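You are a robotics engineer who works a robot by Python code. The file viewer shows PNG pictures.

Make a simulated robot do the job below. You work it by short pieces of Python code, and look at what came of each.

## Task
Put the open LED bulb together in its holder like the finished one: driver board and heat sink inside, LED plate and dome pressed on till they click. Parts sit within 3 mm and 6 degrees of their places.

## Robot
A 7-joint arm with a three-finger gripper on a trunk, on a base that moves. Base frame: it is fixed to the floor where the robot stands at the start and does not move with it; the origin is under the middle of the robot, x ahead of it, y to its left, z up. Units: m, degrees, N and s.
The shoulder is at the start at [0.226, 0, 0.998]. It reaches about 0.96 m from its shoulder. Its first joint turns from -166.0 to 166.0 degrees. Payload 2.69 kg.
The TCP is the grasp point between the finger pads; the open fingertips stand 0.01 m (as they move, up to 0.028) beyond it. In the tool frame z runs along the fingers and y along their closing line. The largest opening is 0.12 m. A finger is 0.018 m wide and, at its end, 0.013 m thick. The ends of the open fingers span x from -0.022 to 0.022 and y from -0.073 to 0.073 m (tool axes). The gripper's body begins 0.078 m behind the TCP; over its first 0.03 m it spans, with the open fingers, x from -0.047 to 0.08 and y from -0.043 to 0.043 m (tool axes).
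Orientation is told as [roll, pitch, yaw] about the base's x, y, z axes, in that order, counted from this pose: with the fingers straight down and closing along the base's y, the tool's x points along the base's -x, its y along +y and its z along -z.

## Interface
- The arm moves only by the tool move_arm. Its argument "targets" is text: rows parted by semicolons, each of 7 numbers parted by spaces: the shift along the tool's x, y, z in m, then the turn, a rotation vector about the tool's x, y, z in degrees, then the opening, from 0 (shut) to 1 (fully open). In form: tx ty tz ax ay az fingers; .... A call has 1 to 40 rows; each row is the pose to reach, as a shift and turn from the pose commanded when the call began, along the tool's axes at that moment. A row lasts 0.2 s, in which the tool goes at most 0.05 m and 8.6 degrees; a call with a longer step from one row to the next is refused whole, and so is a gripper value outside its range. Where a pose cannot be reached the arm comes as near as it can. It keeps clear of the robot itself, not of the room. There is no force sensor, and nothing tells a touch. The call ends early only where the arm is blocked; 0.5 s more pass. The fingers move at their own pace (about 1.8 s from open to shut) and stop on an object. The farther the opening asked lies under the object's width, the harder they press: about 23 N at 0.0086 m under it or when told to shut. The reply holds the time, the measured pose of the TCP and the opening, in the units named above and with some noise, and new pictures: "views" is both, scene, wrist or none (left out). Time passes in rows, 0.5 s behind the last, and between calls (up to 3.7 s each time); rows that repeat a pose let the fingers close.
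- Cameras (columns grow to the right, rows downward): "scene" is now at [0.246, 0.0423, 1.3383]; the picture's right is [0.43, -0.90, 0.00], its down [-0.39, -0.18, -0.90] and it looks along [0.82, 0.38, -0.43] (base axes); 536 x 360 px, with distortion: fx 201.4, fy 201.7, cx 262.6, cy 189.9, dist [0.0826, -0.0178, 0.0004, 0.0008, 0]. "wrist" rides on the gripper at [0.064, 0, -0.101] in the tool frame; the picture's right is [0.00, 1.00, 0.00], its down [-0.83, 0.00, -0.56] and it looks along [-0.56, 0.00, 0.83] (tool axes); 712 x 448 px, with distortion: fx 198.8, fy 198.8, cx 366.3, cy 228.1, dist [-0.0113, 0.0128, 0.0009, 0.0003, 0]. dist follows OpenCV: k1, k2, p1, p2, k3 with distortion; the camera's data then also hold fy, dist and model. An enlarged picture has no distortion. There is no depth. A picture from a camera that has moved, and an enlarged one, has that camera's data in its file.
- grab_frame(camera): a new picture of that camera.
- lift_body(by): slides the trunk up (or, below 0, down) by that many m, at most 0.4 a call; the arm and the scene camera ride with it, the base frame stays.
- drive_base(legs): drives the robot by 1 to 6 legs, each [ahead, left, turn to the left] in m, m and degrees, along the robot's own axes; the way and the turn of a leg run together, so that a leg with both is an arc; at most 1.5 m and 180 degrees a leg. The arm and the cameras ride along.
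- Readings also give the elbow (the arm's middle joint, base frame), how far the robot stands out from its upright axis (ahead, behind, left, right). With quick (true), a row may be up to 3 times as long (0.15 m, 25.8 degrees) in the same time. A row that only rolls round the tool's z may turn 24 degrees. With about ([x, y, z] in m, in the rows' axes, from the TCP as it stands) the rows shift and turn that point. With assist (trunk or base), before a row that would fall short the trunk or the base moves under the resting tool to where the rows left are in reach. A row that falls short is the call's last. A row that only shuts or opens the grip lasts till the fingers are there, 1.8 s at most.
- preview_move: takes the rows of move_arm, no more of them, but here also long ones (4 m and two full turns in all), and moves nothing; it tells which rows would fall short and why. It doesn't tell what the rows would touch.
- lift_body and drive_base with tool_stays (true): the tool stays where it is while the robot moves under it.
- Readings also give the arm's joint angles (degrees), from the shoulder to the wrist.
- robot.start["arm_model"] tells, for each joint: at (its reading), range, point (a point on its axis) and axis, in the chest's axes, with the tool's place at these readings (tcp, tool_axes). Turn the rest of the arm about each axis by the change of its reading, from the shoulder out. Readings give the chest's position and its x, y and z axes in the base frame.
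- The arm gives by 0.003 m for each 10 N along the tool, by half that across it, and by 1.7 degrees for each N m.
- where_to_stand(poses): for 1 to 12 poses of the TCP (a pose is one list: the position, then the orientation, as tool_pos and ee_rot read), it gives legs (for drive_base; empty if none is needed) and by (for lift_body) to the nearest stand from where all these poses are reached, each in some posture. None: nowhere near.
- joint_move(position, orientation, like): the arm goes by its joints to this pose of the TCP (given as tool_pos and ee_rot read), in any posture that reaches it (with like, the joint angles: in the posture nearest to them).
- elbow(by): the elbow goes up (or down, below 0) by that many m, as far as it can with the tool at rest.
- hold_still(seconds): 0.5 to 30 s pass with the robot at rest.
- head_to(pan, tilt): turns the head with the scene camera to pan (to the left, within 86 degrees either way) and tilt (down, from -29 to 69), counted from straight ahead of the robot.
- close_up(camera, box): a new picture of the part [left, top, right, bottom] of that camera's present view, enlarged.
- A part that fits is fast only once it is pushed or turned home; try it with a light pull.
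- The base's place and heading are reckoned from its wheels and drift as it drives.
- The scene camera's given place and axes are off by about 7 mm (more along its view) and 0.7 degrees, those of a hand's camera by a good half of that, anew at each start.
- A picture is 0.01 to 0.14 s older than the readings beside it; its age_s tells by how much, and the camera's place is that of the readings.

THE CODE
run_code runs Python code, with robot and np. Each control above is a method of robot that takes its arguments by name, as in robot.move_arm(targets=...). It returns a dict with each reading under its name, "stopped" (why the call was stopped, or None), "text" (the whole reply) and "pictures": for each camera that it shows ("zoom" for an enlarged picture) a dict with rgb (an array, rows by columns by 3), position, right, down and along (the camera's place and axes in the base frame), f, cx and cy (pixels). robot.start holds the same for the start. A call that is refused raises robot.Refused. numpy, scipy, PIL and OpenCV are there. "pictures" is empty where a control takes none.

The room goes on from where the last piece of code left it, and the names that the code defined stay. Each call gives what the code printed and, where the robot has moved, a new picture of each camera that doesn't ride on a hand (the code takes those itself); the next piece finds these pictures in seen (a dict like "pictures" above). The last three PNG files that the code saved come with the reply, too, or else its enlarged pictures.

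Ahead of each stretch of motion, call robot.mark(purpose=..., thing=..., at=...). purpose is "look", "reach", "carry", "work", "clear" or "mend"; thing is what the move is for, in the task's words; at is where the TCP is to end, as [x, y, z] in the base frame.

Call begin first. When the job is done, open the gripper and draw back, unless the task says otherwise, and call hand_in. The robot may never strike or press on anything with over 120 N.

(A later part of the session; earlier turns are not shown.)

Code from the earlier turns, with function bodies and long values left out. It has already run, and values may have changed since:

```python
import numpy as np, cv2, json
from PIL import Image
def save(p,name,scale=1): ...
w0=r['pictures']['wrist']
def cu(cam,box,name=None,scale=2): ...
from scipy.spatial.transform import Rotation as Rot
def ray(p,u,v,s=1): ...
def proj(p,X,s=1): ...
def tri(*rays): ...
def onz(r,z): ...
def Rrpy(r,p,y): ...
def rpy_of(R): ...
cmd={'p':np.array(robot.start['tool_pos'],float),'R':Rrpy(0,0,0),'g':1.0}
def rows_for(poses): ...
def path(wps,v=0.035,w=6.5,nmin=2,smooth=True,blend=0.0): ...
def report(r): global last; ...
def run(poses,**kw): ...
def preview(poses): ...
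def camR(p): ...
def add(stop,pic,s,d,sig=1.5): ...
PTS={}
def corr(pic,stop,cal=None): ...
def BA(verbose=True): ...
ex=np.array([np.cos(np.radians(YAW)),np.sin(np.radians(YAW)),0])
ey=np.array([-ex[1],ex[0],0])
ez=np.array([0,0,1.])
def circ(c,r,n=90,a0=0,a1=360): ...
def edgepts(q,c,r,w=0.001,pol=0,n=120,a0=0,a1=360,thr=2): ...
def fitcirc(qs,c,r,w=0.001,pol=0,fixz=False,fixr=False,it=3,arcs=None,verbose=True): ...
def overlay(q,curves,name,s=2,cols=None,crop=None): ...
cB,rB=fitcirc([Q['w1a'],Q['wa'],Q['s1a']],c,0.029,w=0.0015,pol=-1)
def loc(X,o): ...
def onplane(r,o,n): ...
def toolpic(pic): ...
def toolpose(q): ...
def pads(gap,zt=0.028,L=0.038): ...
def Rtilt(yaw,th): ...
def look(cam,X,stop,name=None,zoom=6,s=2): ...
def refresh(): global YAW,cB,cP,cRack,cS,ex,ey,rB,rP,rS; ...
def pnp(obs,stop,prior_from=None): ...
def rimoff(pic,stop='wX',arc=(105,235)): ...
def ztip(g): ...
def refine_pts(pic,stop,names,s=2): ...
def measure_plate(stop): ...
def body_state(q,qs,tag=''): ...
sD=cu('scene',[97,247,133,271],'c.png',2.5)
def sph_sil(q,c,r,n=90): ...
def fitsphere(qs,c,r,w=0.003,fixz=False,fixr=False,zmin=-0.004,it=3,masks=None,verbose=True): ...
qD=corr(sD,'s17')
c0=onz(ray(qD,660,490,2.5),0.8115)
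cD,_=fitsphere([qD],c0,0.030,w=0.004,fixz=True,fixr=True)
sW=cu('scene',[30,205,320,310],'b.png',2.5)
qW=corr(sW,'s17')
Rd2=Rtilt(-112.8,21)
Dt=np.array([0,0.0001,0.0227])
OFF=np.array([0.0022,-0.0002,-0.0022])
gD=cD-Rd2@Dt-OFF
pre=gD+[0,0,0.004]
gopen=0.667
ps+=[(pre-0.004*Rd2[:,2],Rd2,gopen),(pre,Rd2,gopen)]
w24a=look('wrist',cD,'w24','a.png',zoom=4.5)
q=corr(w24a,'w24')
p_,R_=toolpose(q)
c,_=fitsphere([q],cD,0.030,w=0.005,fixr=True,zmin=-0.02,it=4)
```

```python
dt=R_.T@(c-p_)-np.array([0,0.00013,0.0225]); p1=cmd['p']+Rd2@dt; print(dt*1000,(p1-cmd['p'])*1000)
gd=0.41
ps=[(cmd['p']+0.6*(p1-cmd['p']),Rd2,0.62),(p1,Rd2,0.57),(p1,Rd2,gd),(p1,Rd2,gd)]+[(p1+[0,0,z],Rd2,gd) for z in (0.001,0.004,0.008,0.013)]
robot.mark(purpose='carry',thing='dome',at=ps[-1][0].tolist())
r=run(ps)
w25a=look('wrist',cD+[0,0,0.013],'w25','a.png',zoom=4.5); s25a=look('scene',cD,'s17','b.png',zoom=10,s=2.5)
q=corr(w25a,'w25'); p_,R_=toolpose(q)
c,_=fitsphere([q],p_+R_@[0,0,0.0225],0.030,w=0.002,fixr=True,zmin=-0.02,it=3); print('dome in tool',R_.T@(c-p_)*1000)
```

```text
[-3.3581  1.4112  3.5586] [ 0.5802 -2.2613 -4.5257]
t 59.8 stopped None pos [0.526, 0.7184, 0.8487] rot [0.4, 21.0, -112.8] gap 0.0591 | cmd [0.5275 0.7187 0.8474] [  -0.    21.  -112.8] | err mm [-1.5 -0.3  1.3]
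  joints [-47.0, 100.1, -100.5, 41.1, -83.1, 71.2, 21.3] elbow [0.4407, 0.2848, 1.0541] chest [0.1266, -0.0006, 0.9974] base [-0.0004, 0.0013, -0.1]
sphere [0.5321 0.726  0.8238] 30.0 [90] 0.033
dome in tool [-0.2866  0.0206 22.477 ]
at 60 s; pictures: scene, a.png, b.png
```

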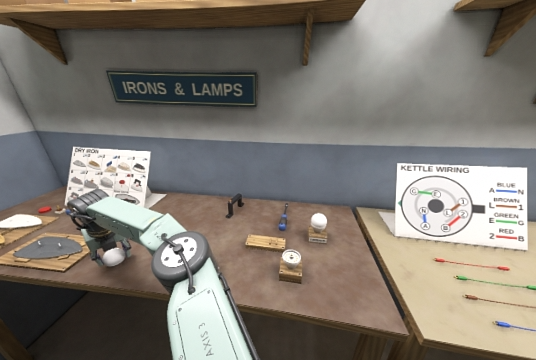

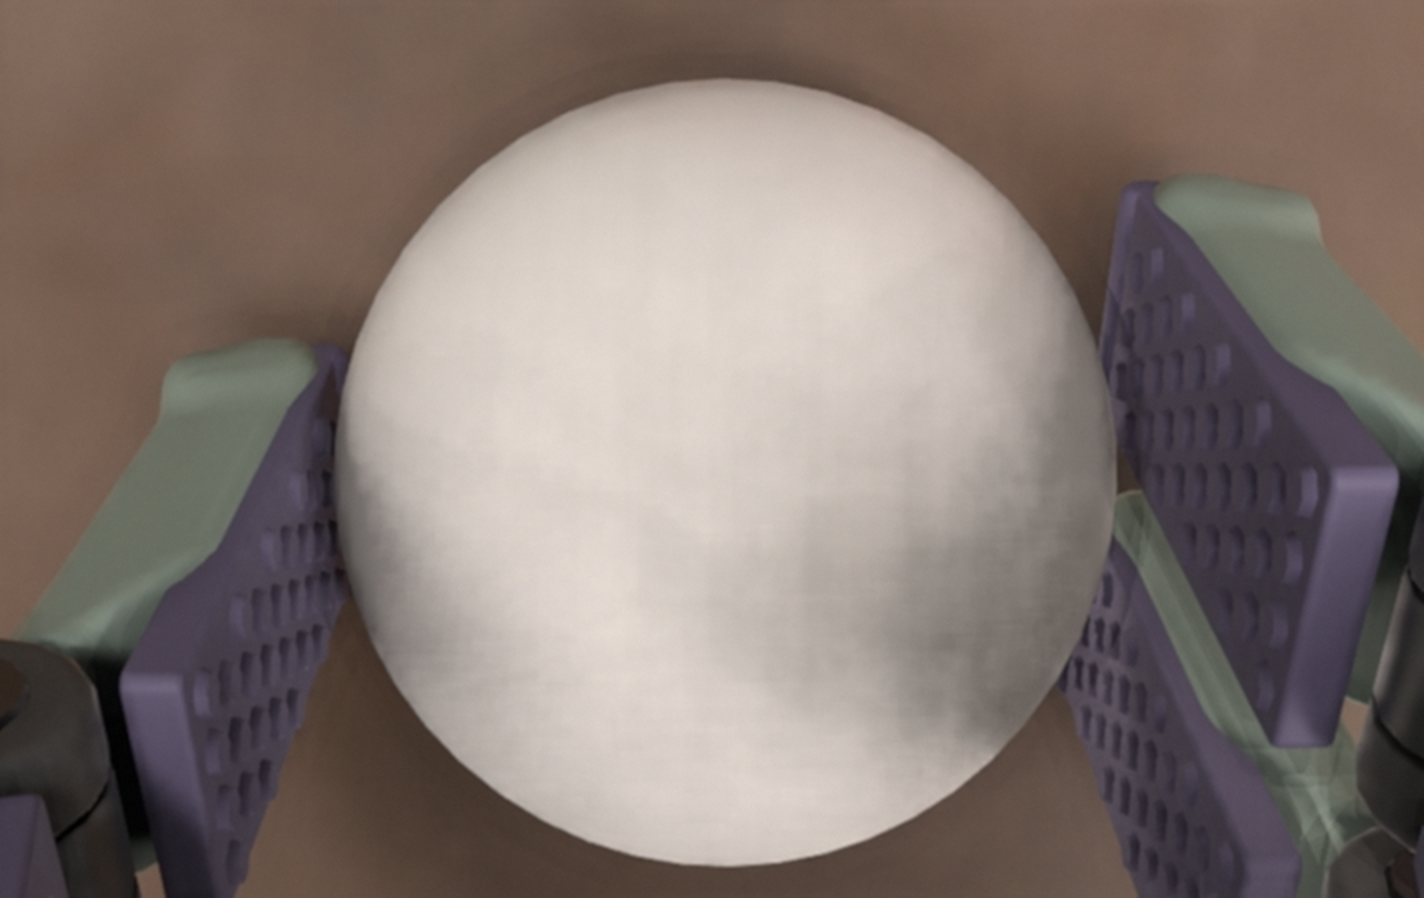

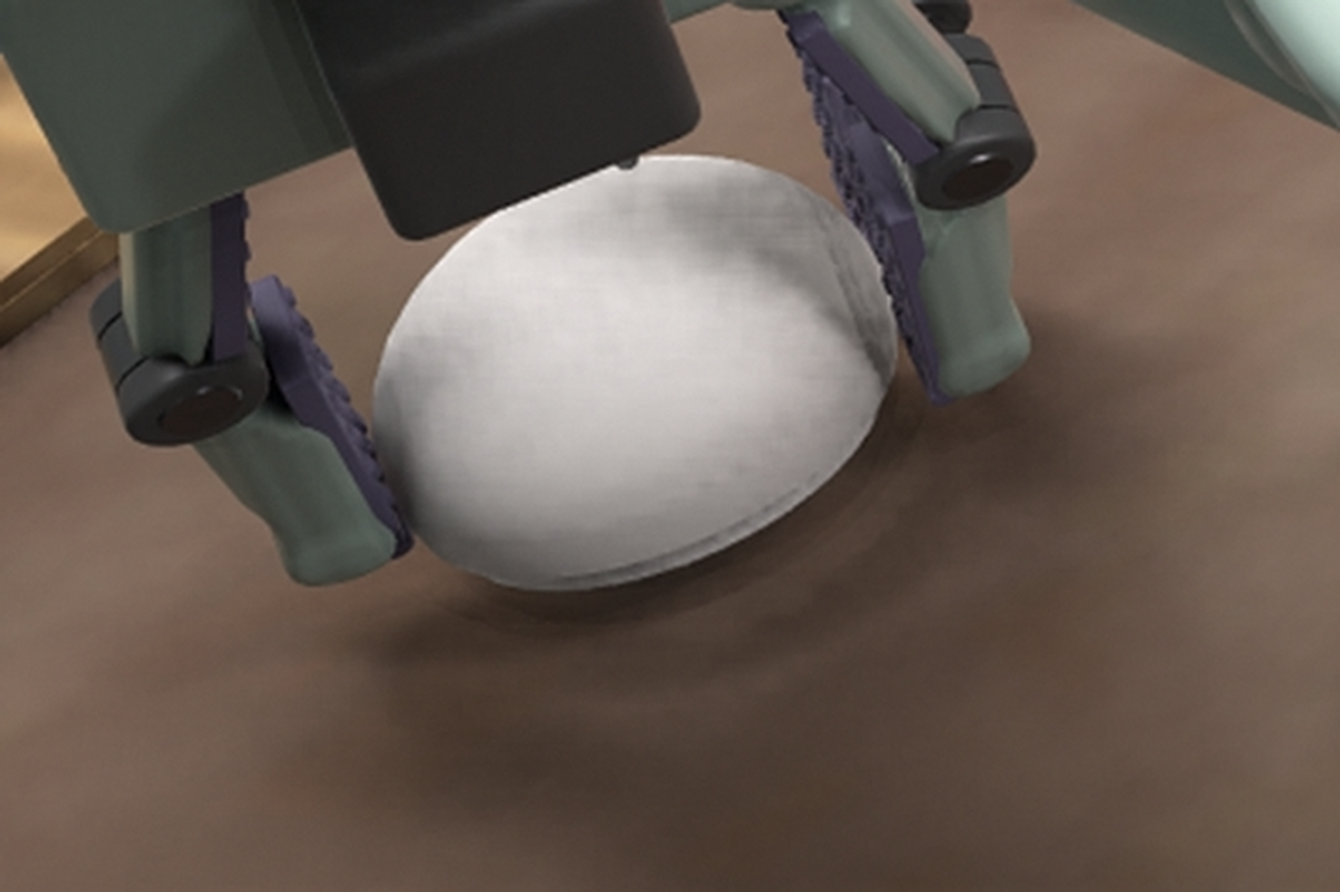

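```python
Dt=R_.T@(c-p_); upD=R_.T@ez
Rb=Rot.from_euler('z',38,degrees=True).as_matrix()@Rrpy(0.3,21,-112.8); print(rpy_of(Rb))
OFF=np.array([0.0022,-0.0001,-0.0021])
cB2=cB-0.0003*ex
tD=np.r_[cB2[:2],0.8895]-Rb@Dt-OFF; p0=cmd['p'].copy()
ps=path([(p0+[0.002,-0.025,0.05],None,None),([0.56,0.60,0.94],Rtilt(-104,21),None),(tD+[-0.012,0.035,0.032],Rb,None),(tD+[0,0,0.016],None,None)],v=0.032,blend=0.025)
ps=ps[:-1]+[(tD+[0,0,z],Rb,gd) for z in (0.012,0.005,0.001,0)]
for p,R,g in ps: print((p+R@Dt+OFF).round(4),rpy_of(R).round(1),np.linalg.norm((p+R@Dt+OFF)[:2]-cB2[:2]).round(4))
preview(ps)
robot.mark(purpose='carry',thing='dome',at=tD.tolist())
r=run(ps)
w26a=look('wrist',np.r_[cB[:2],0.87],'w26','a.png',zoom=4.5); s26a=look('scene',cB+[0,0,0.005],'s17','b.png',zoom=10,s=2.5)
w26b=look('wrist',PTS['sNR']+0.022*ex,'w26','c.png',zoom=5)
```

```text
[  0.3  21.  -74.8]
[0.5329 0.7244 0.8271] [  -0.    21.  -112.8] 0.5955
[0.5332 0.72   0.8357] [  -0.    21.  -112.8] 0.5914
[0.5338 0.7129 0.85  ] [  -0.    21.  -112.8] 0.5844
[0.5358 0.7007 0.8677] [  -0.    21.  -112.8] 0.5723
[0.5414 0.6795 0.8839] [   0.    21.  -110.8] 0.5505
[0.5502 0.6516 0.8966] [   0.    21.  -108.2] 0.5212
[0.5591 0.6236 0.9091] [   0.    21.  -105.5] 0.4919
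[0.569  0.5948 0.9162] [   0.    21.  -103.1] 0.4614
[0.5802 0.565  0.9173] [   0.   21. -101.] 0.4296
[0.5916 0.535  0.9176] [  0.1  21.  -98.8] 0.3976
[0.6029 0.5051 0.918 ] [  0.1  21.  -96.7] 0.3655
[0.6143 0.4752 0.9183] [  0.1  21.  -94.6] 0.3335
[0.6256 0.4452 0.9187] [  0.1  21.  -92.4] 0.3015
[0.6369 0.4152 0.919 ] [  0.1  21.  -90.3] 0.2695
[0.6483 0.3853 0.9194] [  0.2  21.  -88.1] 0.2374
[0.6596 0.3553 0.9197] [  0.2  21.  -86. ] 0.2053
[0.671  0.3253 0.92  ] [  0.2  21.  -83.9] 0.1733
[0.6823 0.2953 0.9204] [  0.2  21.  -81.7] 0.1412
[0.6936 0.2653 0.9207] [  0.3  21.  -79.6] 0.1091
[0.705  0.2352 0.9211] [  0.3  21.  -77.5] 0.077
[0.715  0.2084 0.9203] [  0.3  21.  -75.5] 0.0483
[0.7224 0.1881 0.916 ] [  0.3  21.  -74.8] 0.0268
[0.7273 0.174  0.9106] [  0.3  21.  -74.8] 0.0118
[0.7302 0.1656 0.9068] [  0.3  21.  -74.8] 0.003
[0.7311 0.1628 0.9015] [  0.3  21.  -74.8] 0.0
[0.7311 0.1628 0.8945] [  0.3  21.  -74.8] 0.0
[0.7311 0.1628 0.8905] [  0.3  21.  -74.8] 0.0
[0.7311 0.1628 0.8895] [  0.3  21.  -74.8] 0.0
every row is in reach
t 65.5 stopped None pos [0.7312, 0.1552, 0.9149] rot [0.4, 21.1, -75.0] gap 0.0591 | cmd [0.7308 0.1553 0.9127] [  0.3  21.  -74.8] | err mm [ 0.4 -0.1  2.2]
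  joints [38.6, 96.5, -76.3, 92.8, -67.1, 88.9, -47.3] elbow [0.5266, -0.1971, 1.0476] chest [0.1266, -0.0006, 0.9974] base [-0.0004, 0.0013, -0.1]
at 66 s; pictures: scene, a.png, b.png, c.png
```

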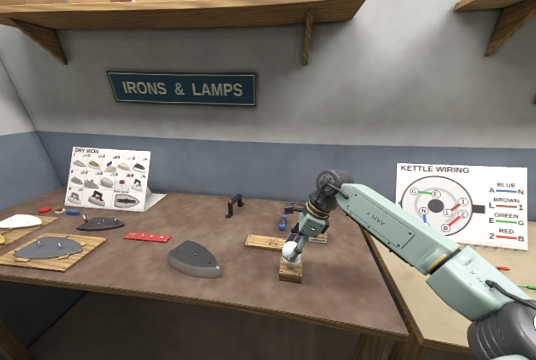

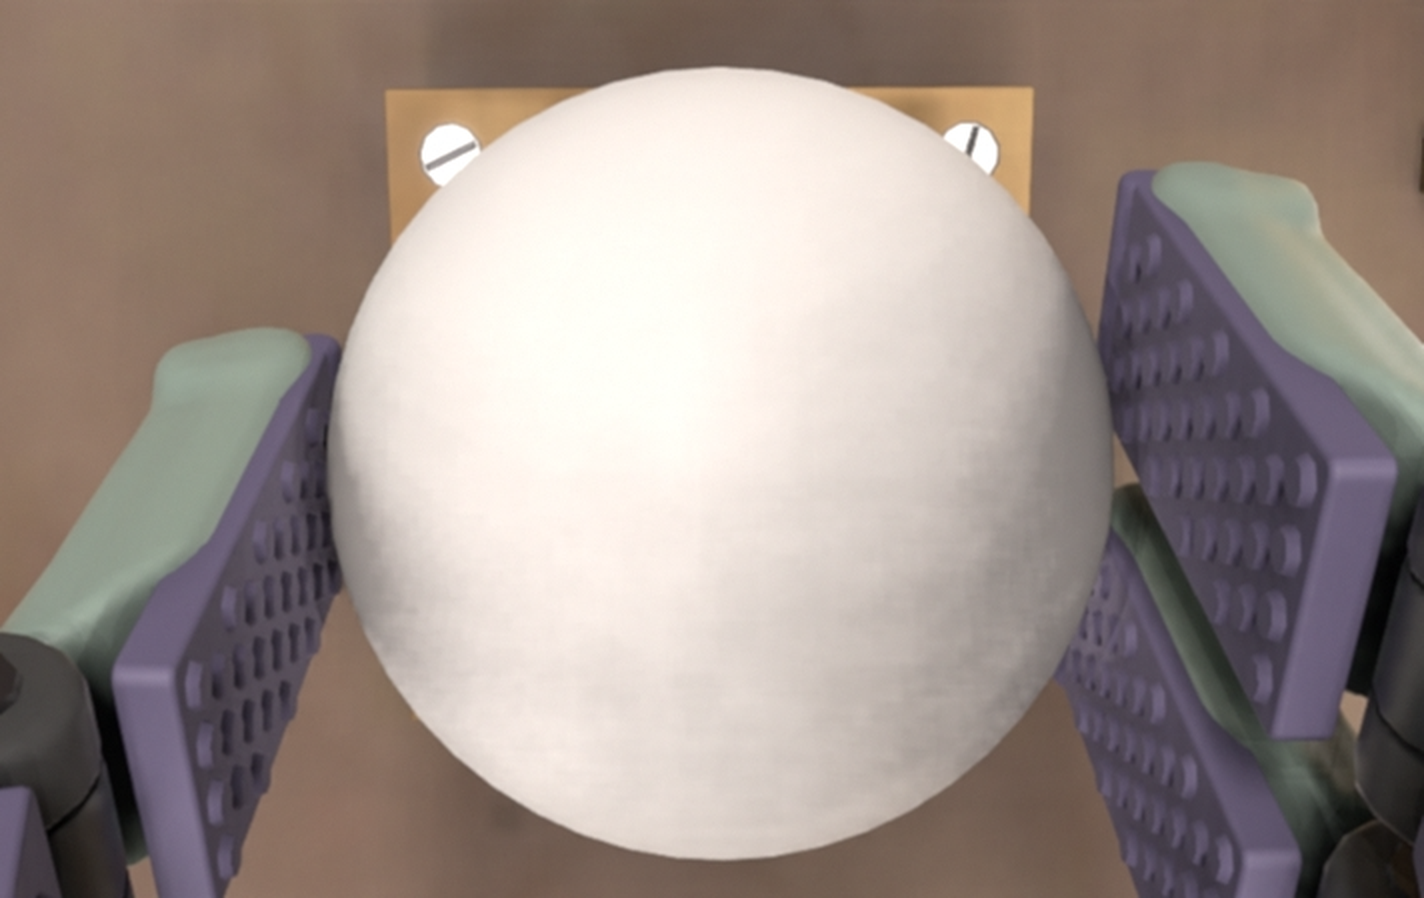

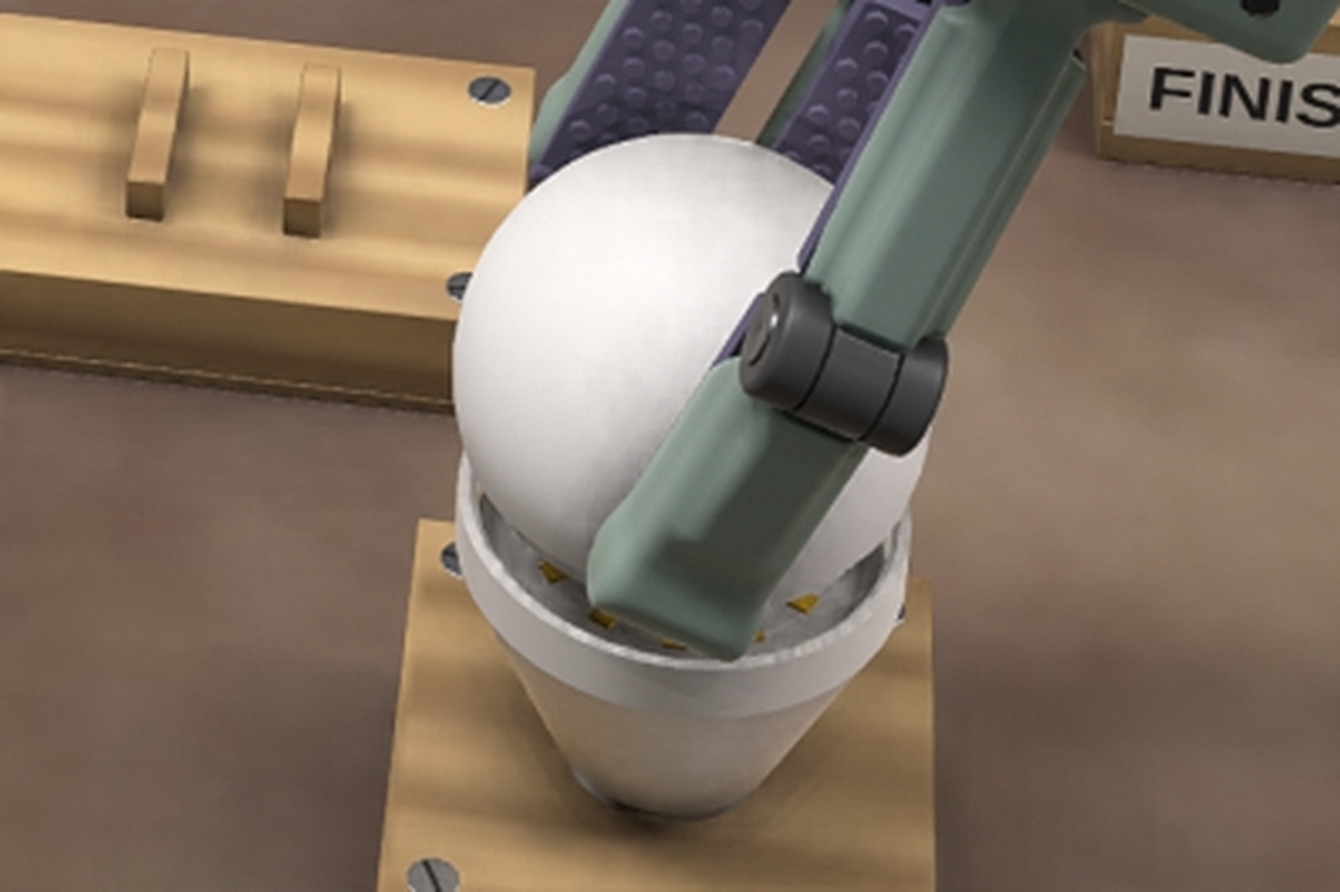

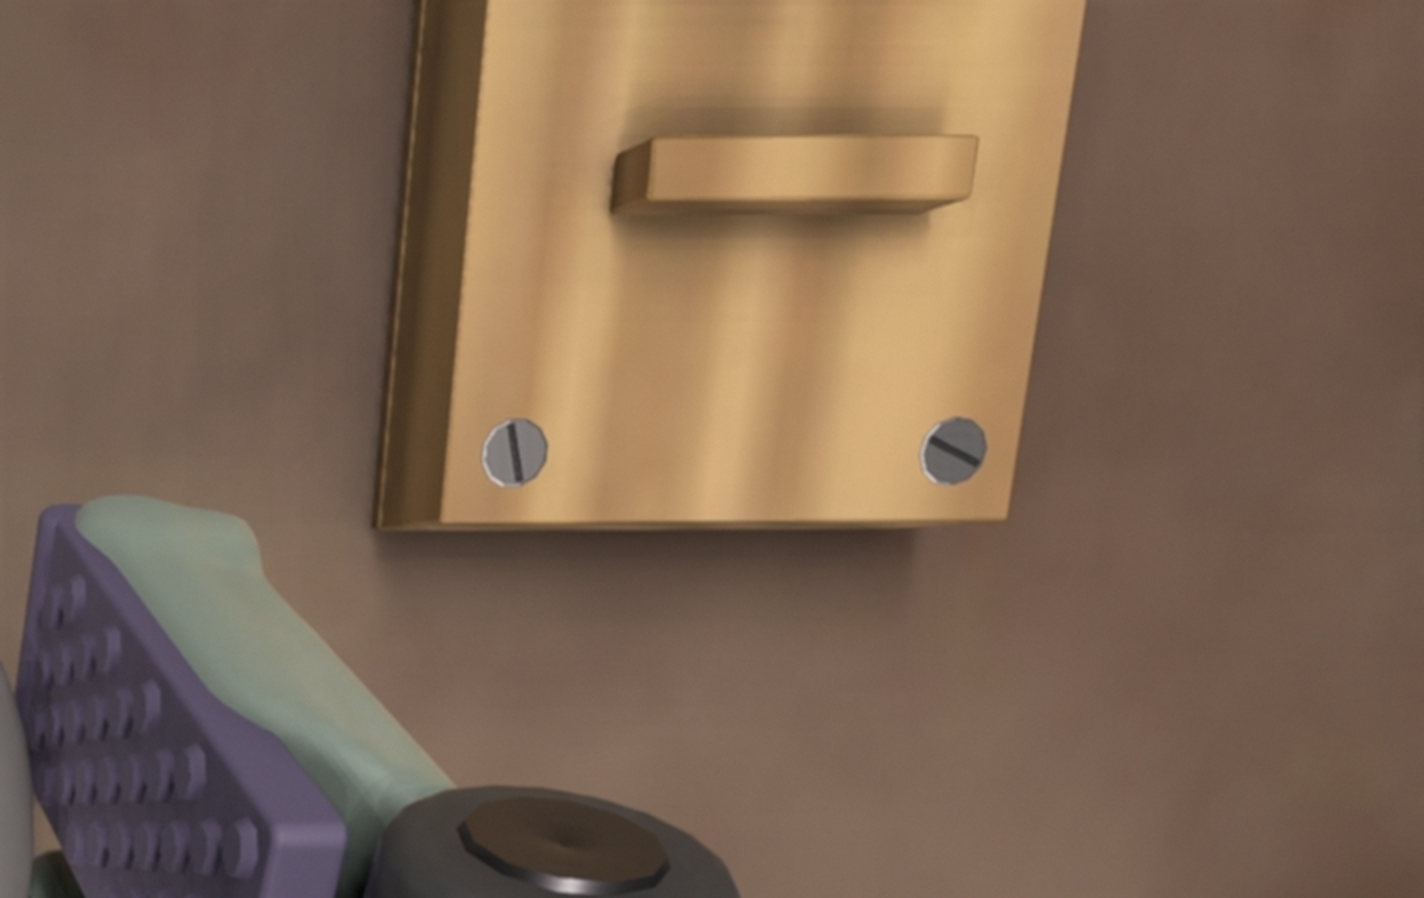

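```python
def dome_state(stop,wA,wB,sA,ov=True):
    d=refine_pts(wA,stop,['cNL','cFL']); d2=refine_pts(wB,stop,['sNR','sFR'])
    pnp([(wA,2,d),(wB,2,d2)],stop)
    q=corr(wA,stop); p_,R_=toolpose(q); print('tool',loc(p_,cB),rpy_of(R_),'offset',(p_-cmd['p'])*1000)
    c,_=fitsphere([q],p_+R_@Dt,0.030,w=0.002,fixr=True,zmin=-0.02,verbose=False); print('dome in tool',R_.T@(c-p_)*1000,'rel body',loc(c,cB))
    st='s'+stop[1:]; d3=refine_pts(sA,st,['sFR','cFL','cFR'],2.5); pnp([(sA,2.5,d3)],st); qs=corr(sA,st)
    c2,_=fitsphere([q,qs],c,0.030,w=0.001,fixr=True,zmin=-0.004,verbose=False); print('both cameras',loc(c2,cB), 'axis tilt by grip',(R_@upD)@ex*57.3,(R_@upD)@ey*57.3)
    if ov: overlay(qs,[sph_sil(qs,c2,0.030),circ(c2-[0,0,0.009],0.0286),circ(c2-[0,0,0.0146],0.0256),circ(cB2,rB),circ(cB2-[0,0,0.008],rB)],'c.png',3)
    return q,qs,p_,R_,c2
q,qs,p_,R_,c=dome_state('w26',w26a,w26b,s26a)
```

```text
cNL pred [382.9  92.9] found [385.2  89.6]
cFL pred [1031.4   90.6] found [1032.6   87.1]
sNR pred [512.8 455.7] found [512.8 452.5]
sFR pred [951.1 454. ] found [951.5 451.2]
w26 [-0.13  0.37 -0.26] [-0.02 -0.01 -0.02] max res 0.53
tool [ -0.61  -7.52 911.46] [  0.6488  20.7255 -74.8103] offset [ 1.961   0.1097 -1.2234]
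dome in tool [-0.3031  0.0092 22.5154] rel body [ -0.35   0.16 890.3 ]
sFR pred [488.7  89.8] found [489.3  91.7]
cFL pred [418.5 519.5] found [418.9 518.8]
cFR pred [929.3 579.5] found [929.3 579.5]
s26 [-0.03  0.03 -0.18] [ 0.01 -0.   -0.  ] max res 1.22
both cameras [ -0.3    0.18 890.6 ] axis tilt by grip -0.08081696989369565 0.032907597099493605
at 66 s; pictures: c.png
```

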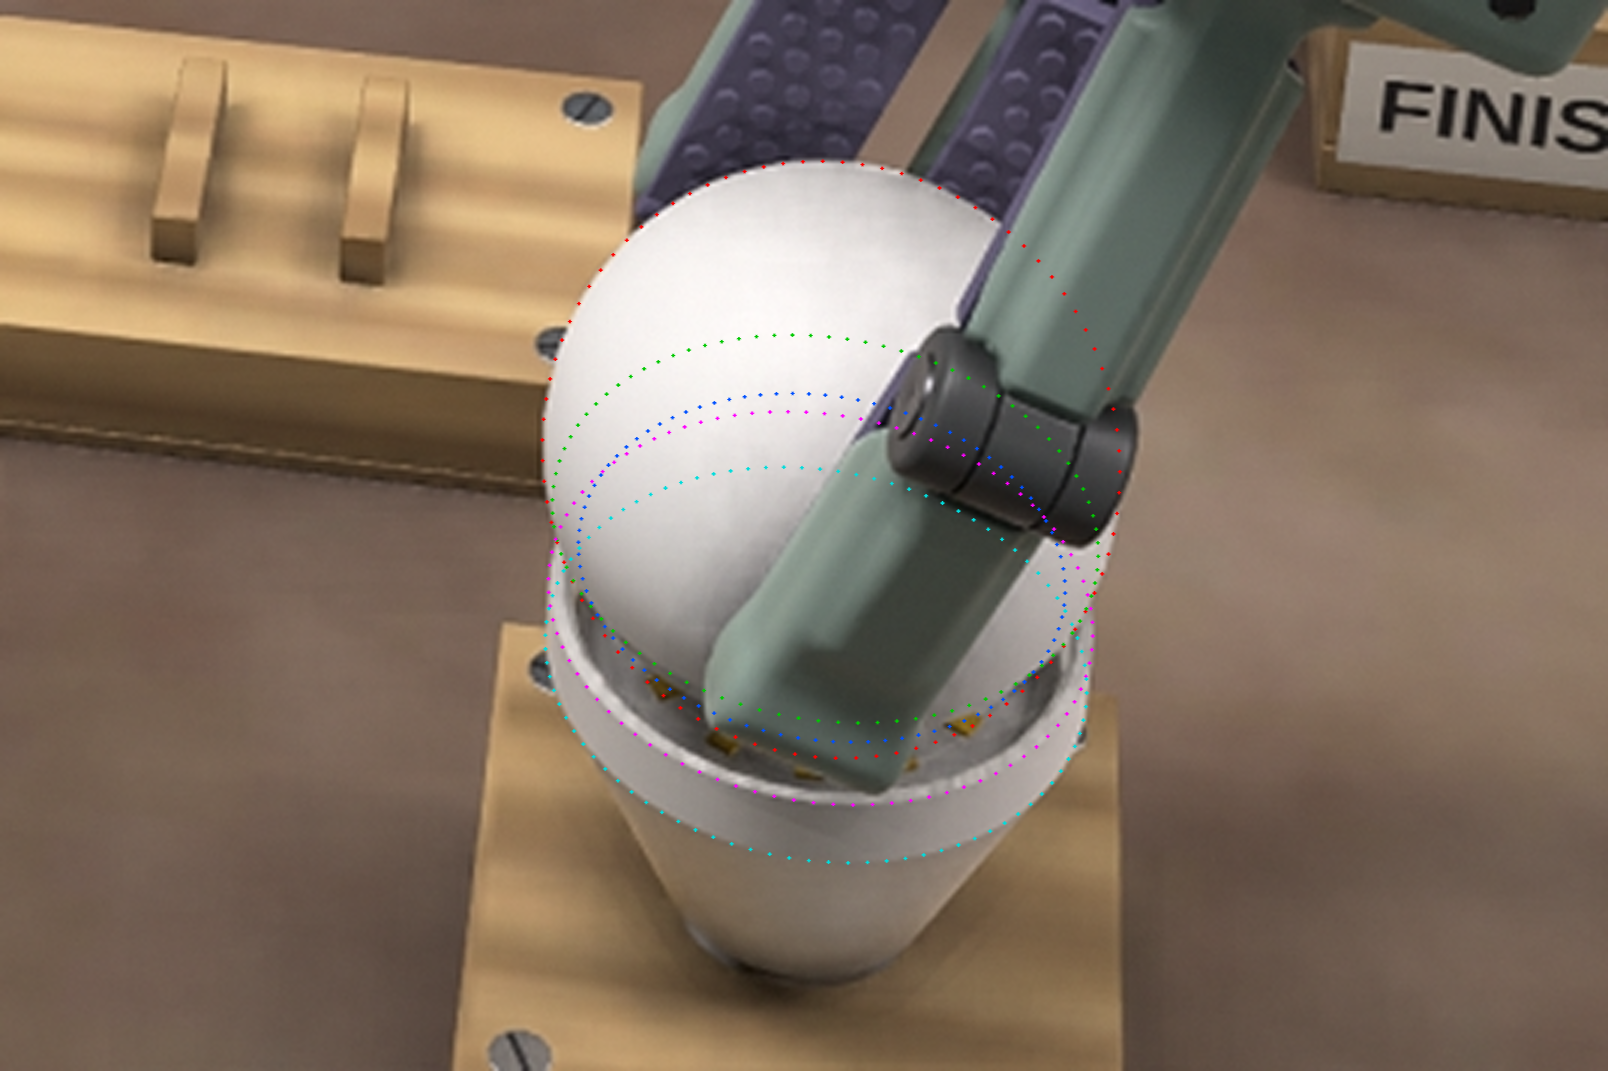

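```python
p0=cmd['p'].copy(); d=0.0001*ex-0.00015*ey
pDS=p0+d+[0,0,-0.0115]
ps=[(p0+d+[0,0,z],Rb,gd) for z in (-0.001,-0.003,-0.005,-0.007,-0.009,-0.0105,-0.0115)]
robot.mark(purpose='carry',thing='dome',at=pDS.tolist())
r=run(ps)
def dome_look(n):
    wA=look('wrist',np.r_[cB[:2],0.87],'w%d'%n,'a.png',zoom=4.5); sA=look('scene',cB+[0,0,0.005],'s17','b.png',zoom=10,s=2.5); wB=look('wrist',PTS['sNR']+0.022*ex,'w%d'%n,None,zoom=5)
    return wA,wB,sA
w27a,w27b,s27a=dome_look(27)
q,qs,p_,R_,c=dome_state('w27',w27a,w27b,s27a,False)
```

```text
t 67.0 stopped None pos [0.7305, 0.156, 0.903] rot [0.4, 21.1, -74.6] gap 0.0591 | cmd [0.731  0.1552 0.9012] [  0.3  21.  -74.8] | err mm [-0.5  0.8  1.8]
  joints [38.7, 95.7, -77.0, 93.2, -67.8, 88.3, -48.0] elbow [0.5246, -0.1986, 1.0377] chest [0.1257, -0.001, 0.9983] base [-0.0004, 0.0013, -0.1]
cNL pred [371.4  70.5] found [372.5  62.4]
cFL pred [1052.6   73.3] found [1053.5   65.7]
sNR pred [501.8 452.1] found [501.2 445.6]
sFR pred [965.2 454. ] found [965.7 448.2]
w27 [-0.06  0.68 -0.09] [-0.03  0.01 -0.06] max res 0.96
tool [ -0.62  -7.75 901.25] [  0.7172  20.7671 -74.3231] offset [1.8809 0.0103 0.0641]
dome in tool [-0.3215  0.0043 22.538 ] rel body [ -0.39  -0.06 880.06]
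sFR pred [488.9  90.9] found [489.7  92.9]
cFL pred [418.7 520.3] found [418.9 519.7]
cFR pred [929.2 580.3] found [929.2 580.3]
s27 [-0.01  0.03 -0.18] [ 0.01 -0.   -0.  ] max res 1.26
both cameras [ -0.36  -0.04 880.37] axis tilt by grip -0.14468885179261592 -0.009876107823033574
at 67 s; pictures: scene, a.png, b.png
```

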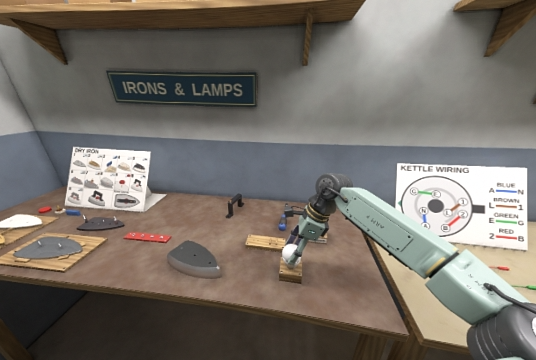

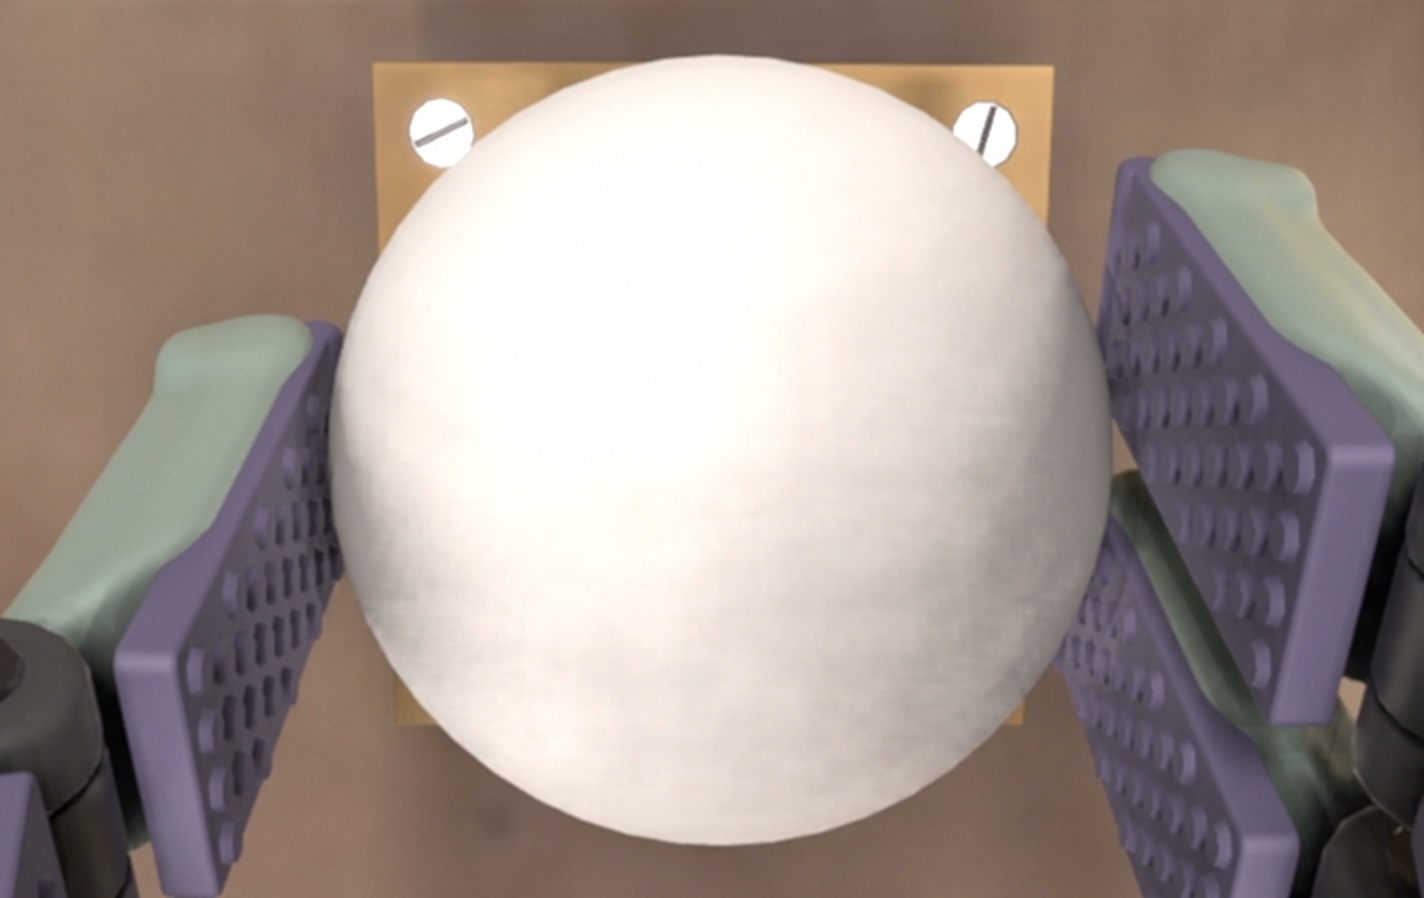

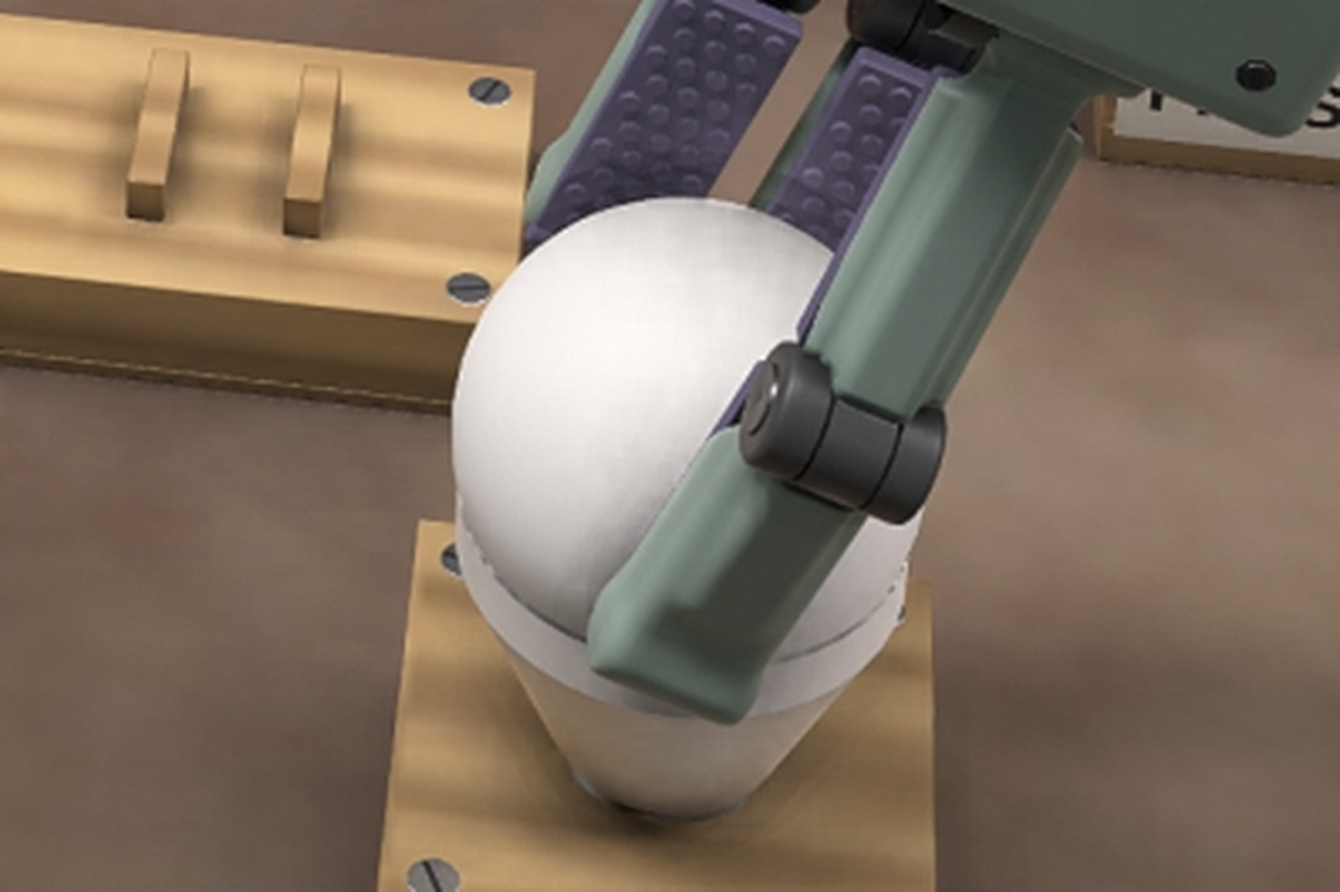

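```python
p0=cmd['p'].copy(); d=0.0003*ex+[0,0,-0.006]
ps=[(p0+d*f,Rb,gd) for f in (0.2,0.4,0.6,0.8,1.0)]
robot.mark(purpose='work',thing='dome (press till it clicks)',at=ps[-1][0].tolist())
r=run(ps)
w28a,w28b,s28a=dome_look(28)
q,qs,p_,R_,c=dome_state('w28',w28a,w28b,s28a,False)
```

```text
t 68.2 stopped None pos [0.7311, 0.157, 0.904] rot [0.6, 21.3, -74.6] gap 0.0591 | cmd [0.7313 0.1553 0.8952] [  0.3  21.  -74.8] | err mm [-0.2  1.7  8.8]
  joints [38.9, 95.4, -77.1, 93.3, -67.9, 88.0, -48.1] elbow [0.5267, -0.1978, 1.0397] chest [0.126, 0.0007, 0.9972] base [-0.0004, 0.0013, -0.1]
cNL pred [364.3  65.6] found [364.3  65.6]
cFL pred [1051.3   69.6] found [1051.3   69.6]
sNR pred [502.9 450.5] found [505.3 430.5]
sFR pred [962.1 453. ] found [965.  433.3]
w28 [-0.04 -0.   -0.14] [-0.11 -0.17  0.55] max res 5.9
tool [ -0.64  -6.6  899.61] [  0.8349  21.0993 -74.8381] offset [1.2672 1.0303 4.4189]
dome in tool [-0.3408 -0.005  22.5302] rel body [ -0.31   1.19 878.47]
sFR pred [489.2  93.6] found [489.8  95.2]
cFL pred [419.1 522.3] found [419.2 521. ]
cFR pred [929.1 582.2] found [907.  570.7]
s28 [ 0.66 -0.07 -2.16] [ 0.    0.01 -0.  ] max res 11.24
both cameras [ -0.32   1.19 878.46] axis tilt by grip -0.254960127315077 -0.34062449051737204
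at 68 s; pictures: scene, a.png, b.png
```

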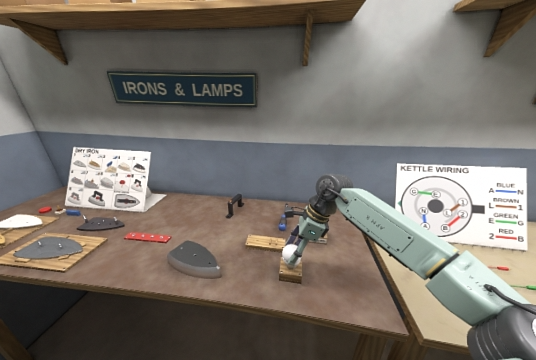

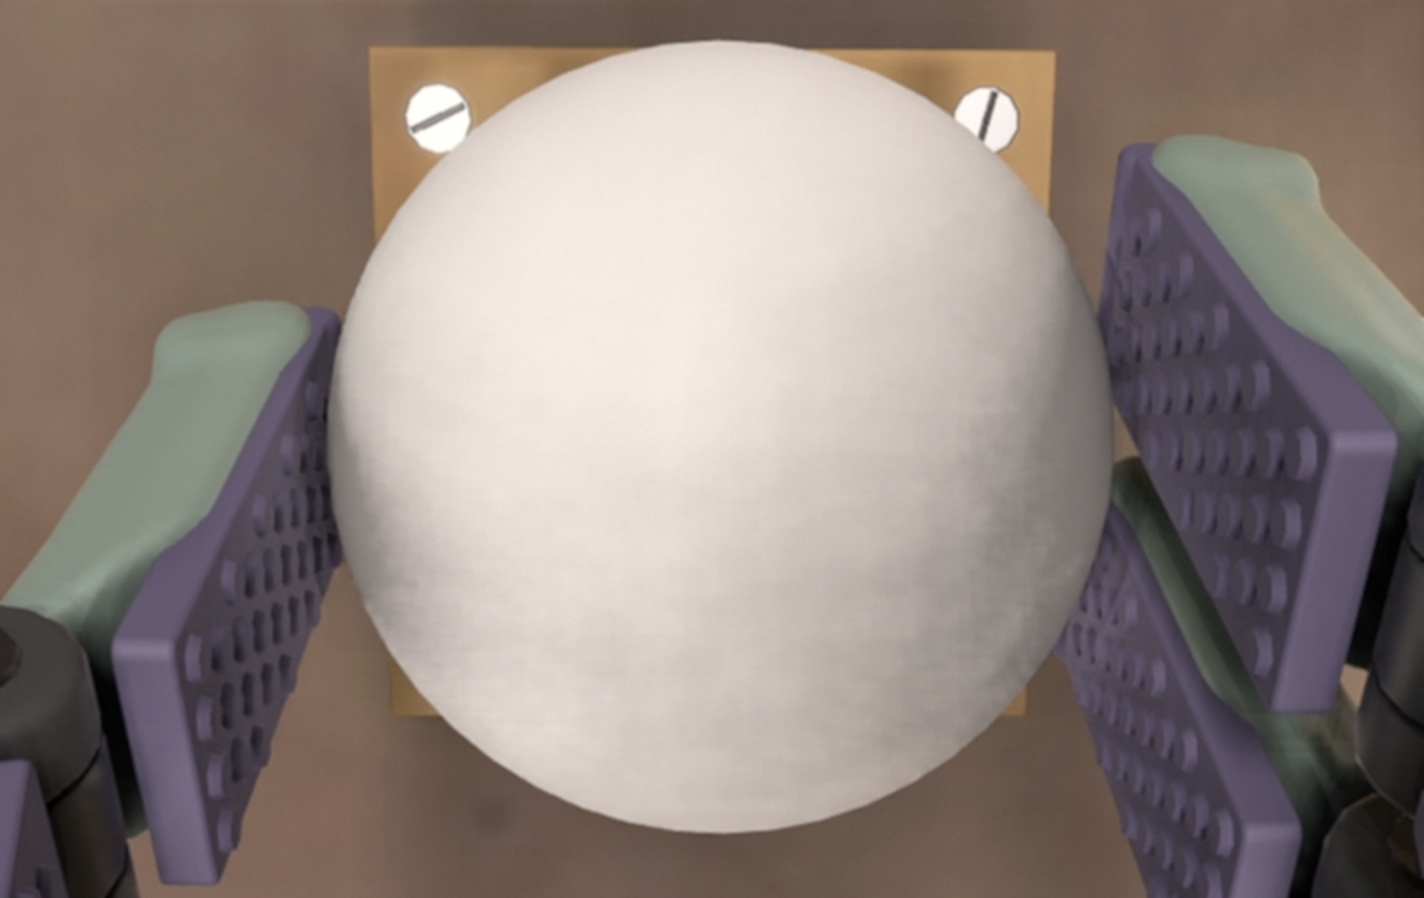

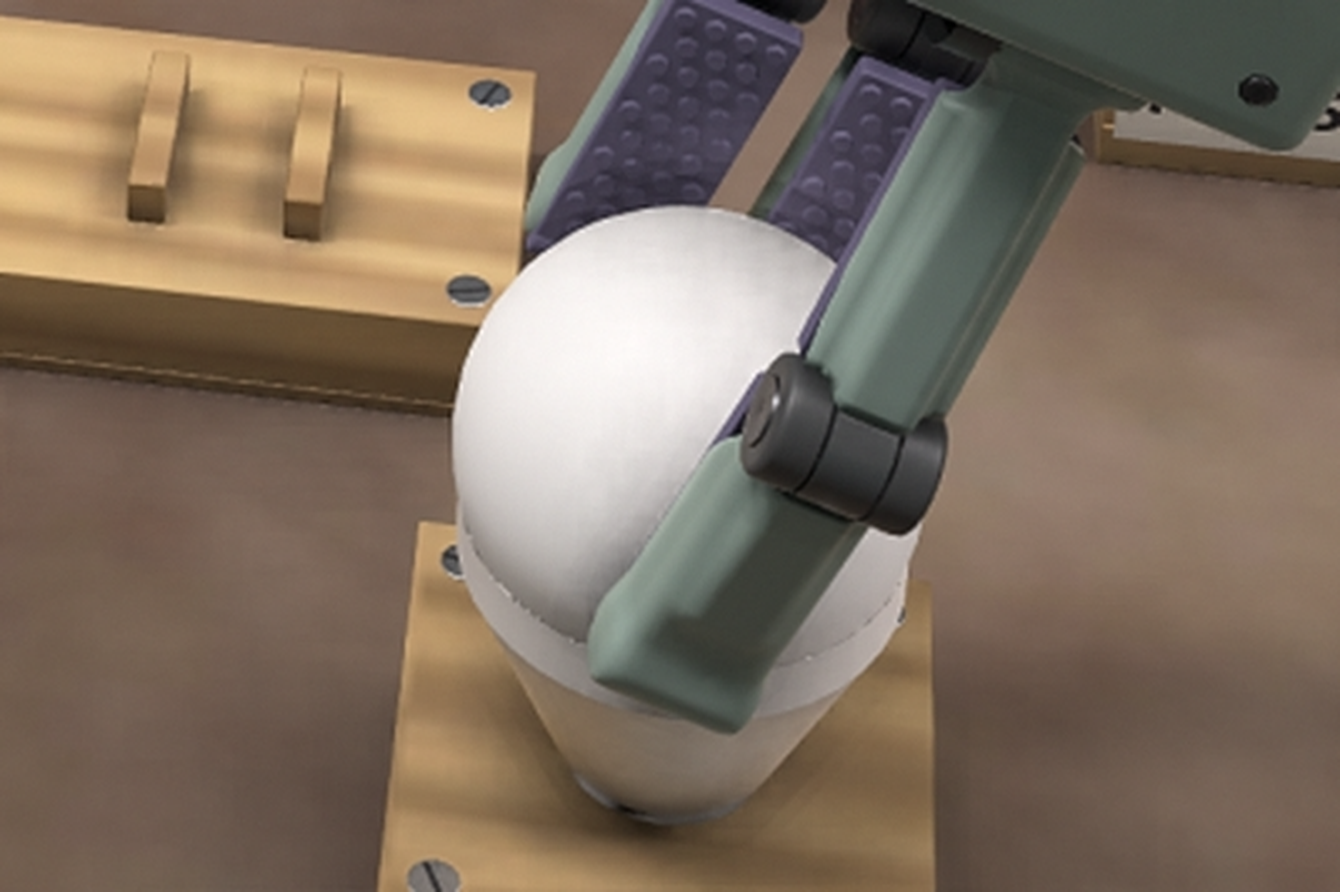

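```python
pnp([(w28a,2,dict(cNL=(369.5,46.5),cFL=(1056,51),cNR=(392,714),cFR=(1025,714))),(w28b,2,dict(sNR=(505.3,430.5),sFR=(965,433.3)))],'w28')
q=corr(w28a,'w28'); p_,R_=toolpose(q); print('pressed: tool',loc(p_,cB),'dome',loc(p_+R_@Dt,cB),'offset',(p_-cmd['p'])*1000)
zN=p_[2]+0.0012; print('neutral',zN)
p0=cmd['p'].copy(); pN=np.r_[pDS[:2],zN]
ps=[(p0+(pN-p0)*f,Rb,gd) for f in (0.4,0.8,1.0)]+[(pN+[0,0,0.0015],Rb,gd),(pN+[0,0,0.003],Rb,gd)]
robot.mark(purpose='work',thing='dome (light pull to check the click)',at=ps[-1][0].tolist())
r=run(ps)
w29a,w29b,s29a=dome_look(29)
A=s28a['rgb'];B=s29a['rgb']; print(s28a['cx'],s28a['cy'],s29a['cx'],s29a['cy'])
Image.fromarray(cv2.resize(np.hstack([A[60:357,150:400],B[60:357,150:400]]),None,fx=3,fy=3,interpolation=cv2.INTER_CUBIC)).save('c.png')
```

```text
w28 [-0.52  1.68 -0.39] [-0.1   0.    0.01] max res 2.4
pressed: tool [ -0.79  -8.16 900.21] dome [ -0.49  -0.34 879.14] offset [ 1.534  -0.5131  5.0201]
neutral 0.901406582913073
t 69.5 stopped None pos [0.7318, 0.1546, 0.9053] rot [0.3, 21.0, -74.6] gap 0.0591 | cmd [0.731  0.1552 0.9044] [  0.3  21.  -74.8] | err mm [ 0.8 -0.6  0.9]
  joints [38.7, 95.8, -76.9, 93.1, -67.7, 88.5, -48.0] elbow [0.5279, -0.1984, 1.0406] chest [0.1258, -0.0001, 0.9984] base [-0.0004, 0.0013, -0.1]
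-13.9 -455.8 -13.9 -455.8
at 70 s; pictures: scene, a.png, b.png, c.png
```

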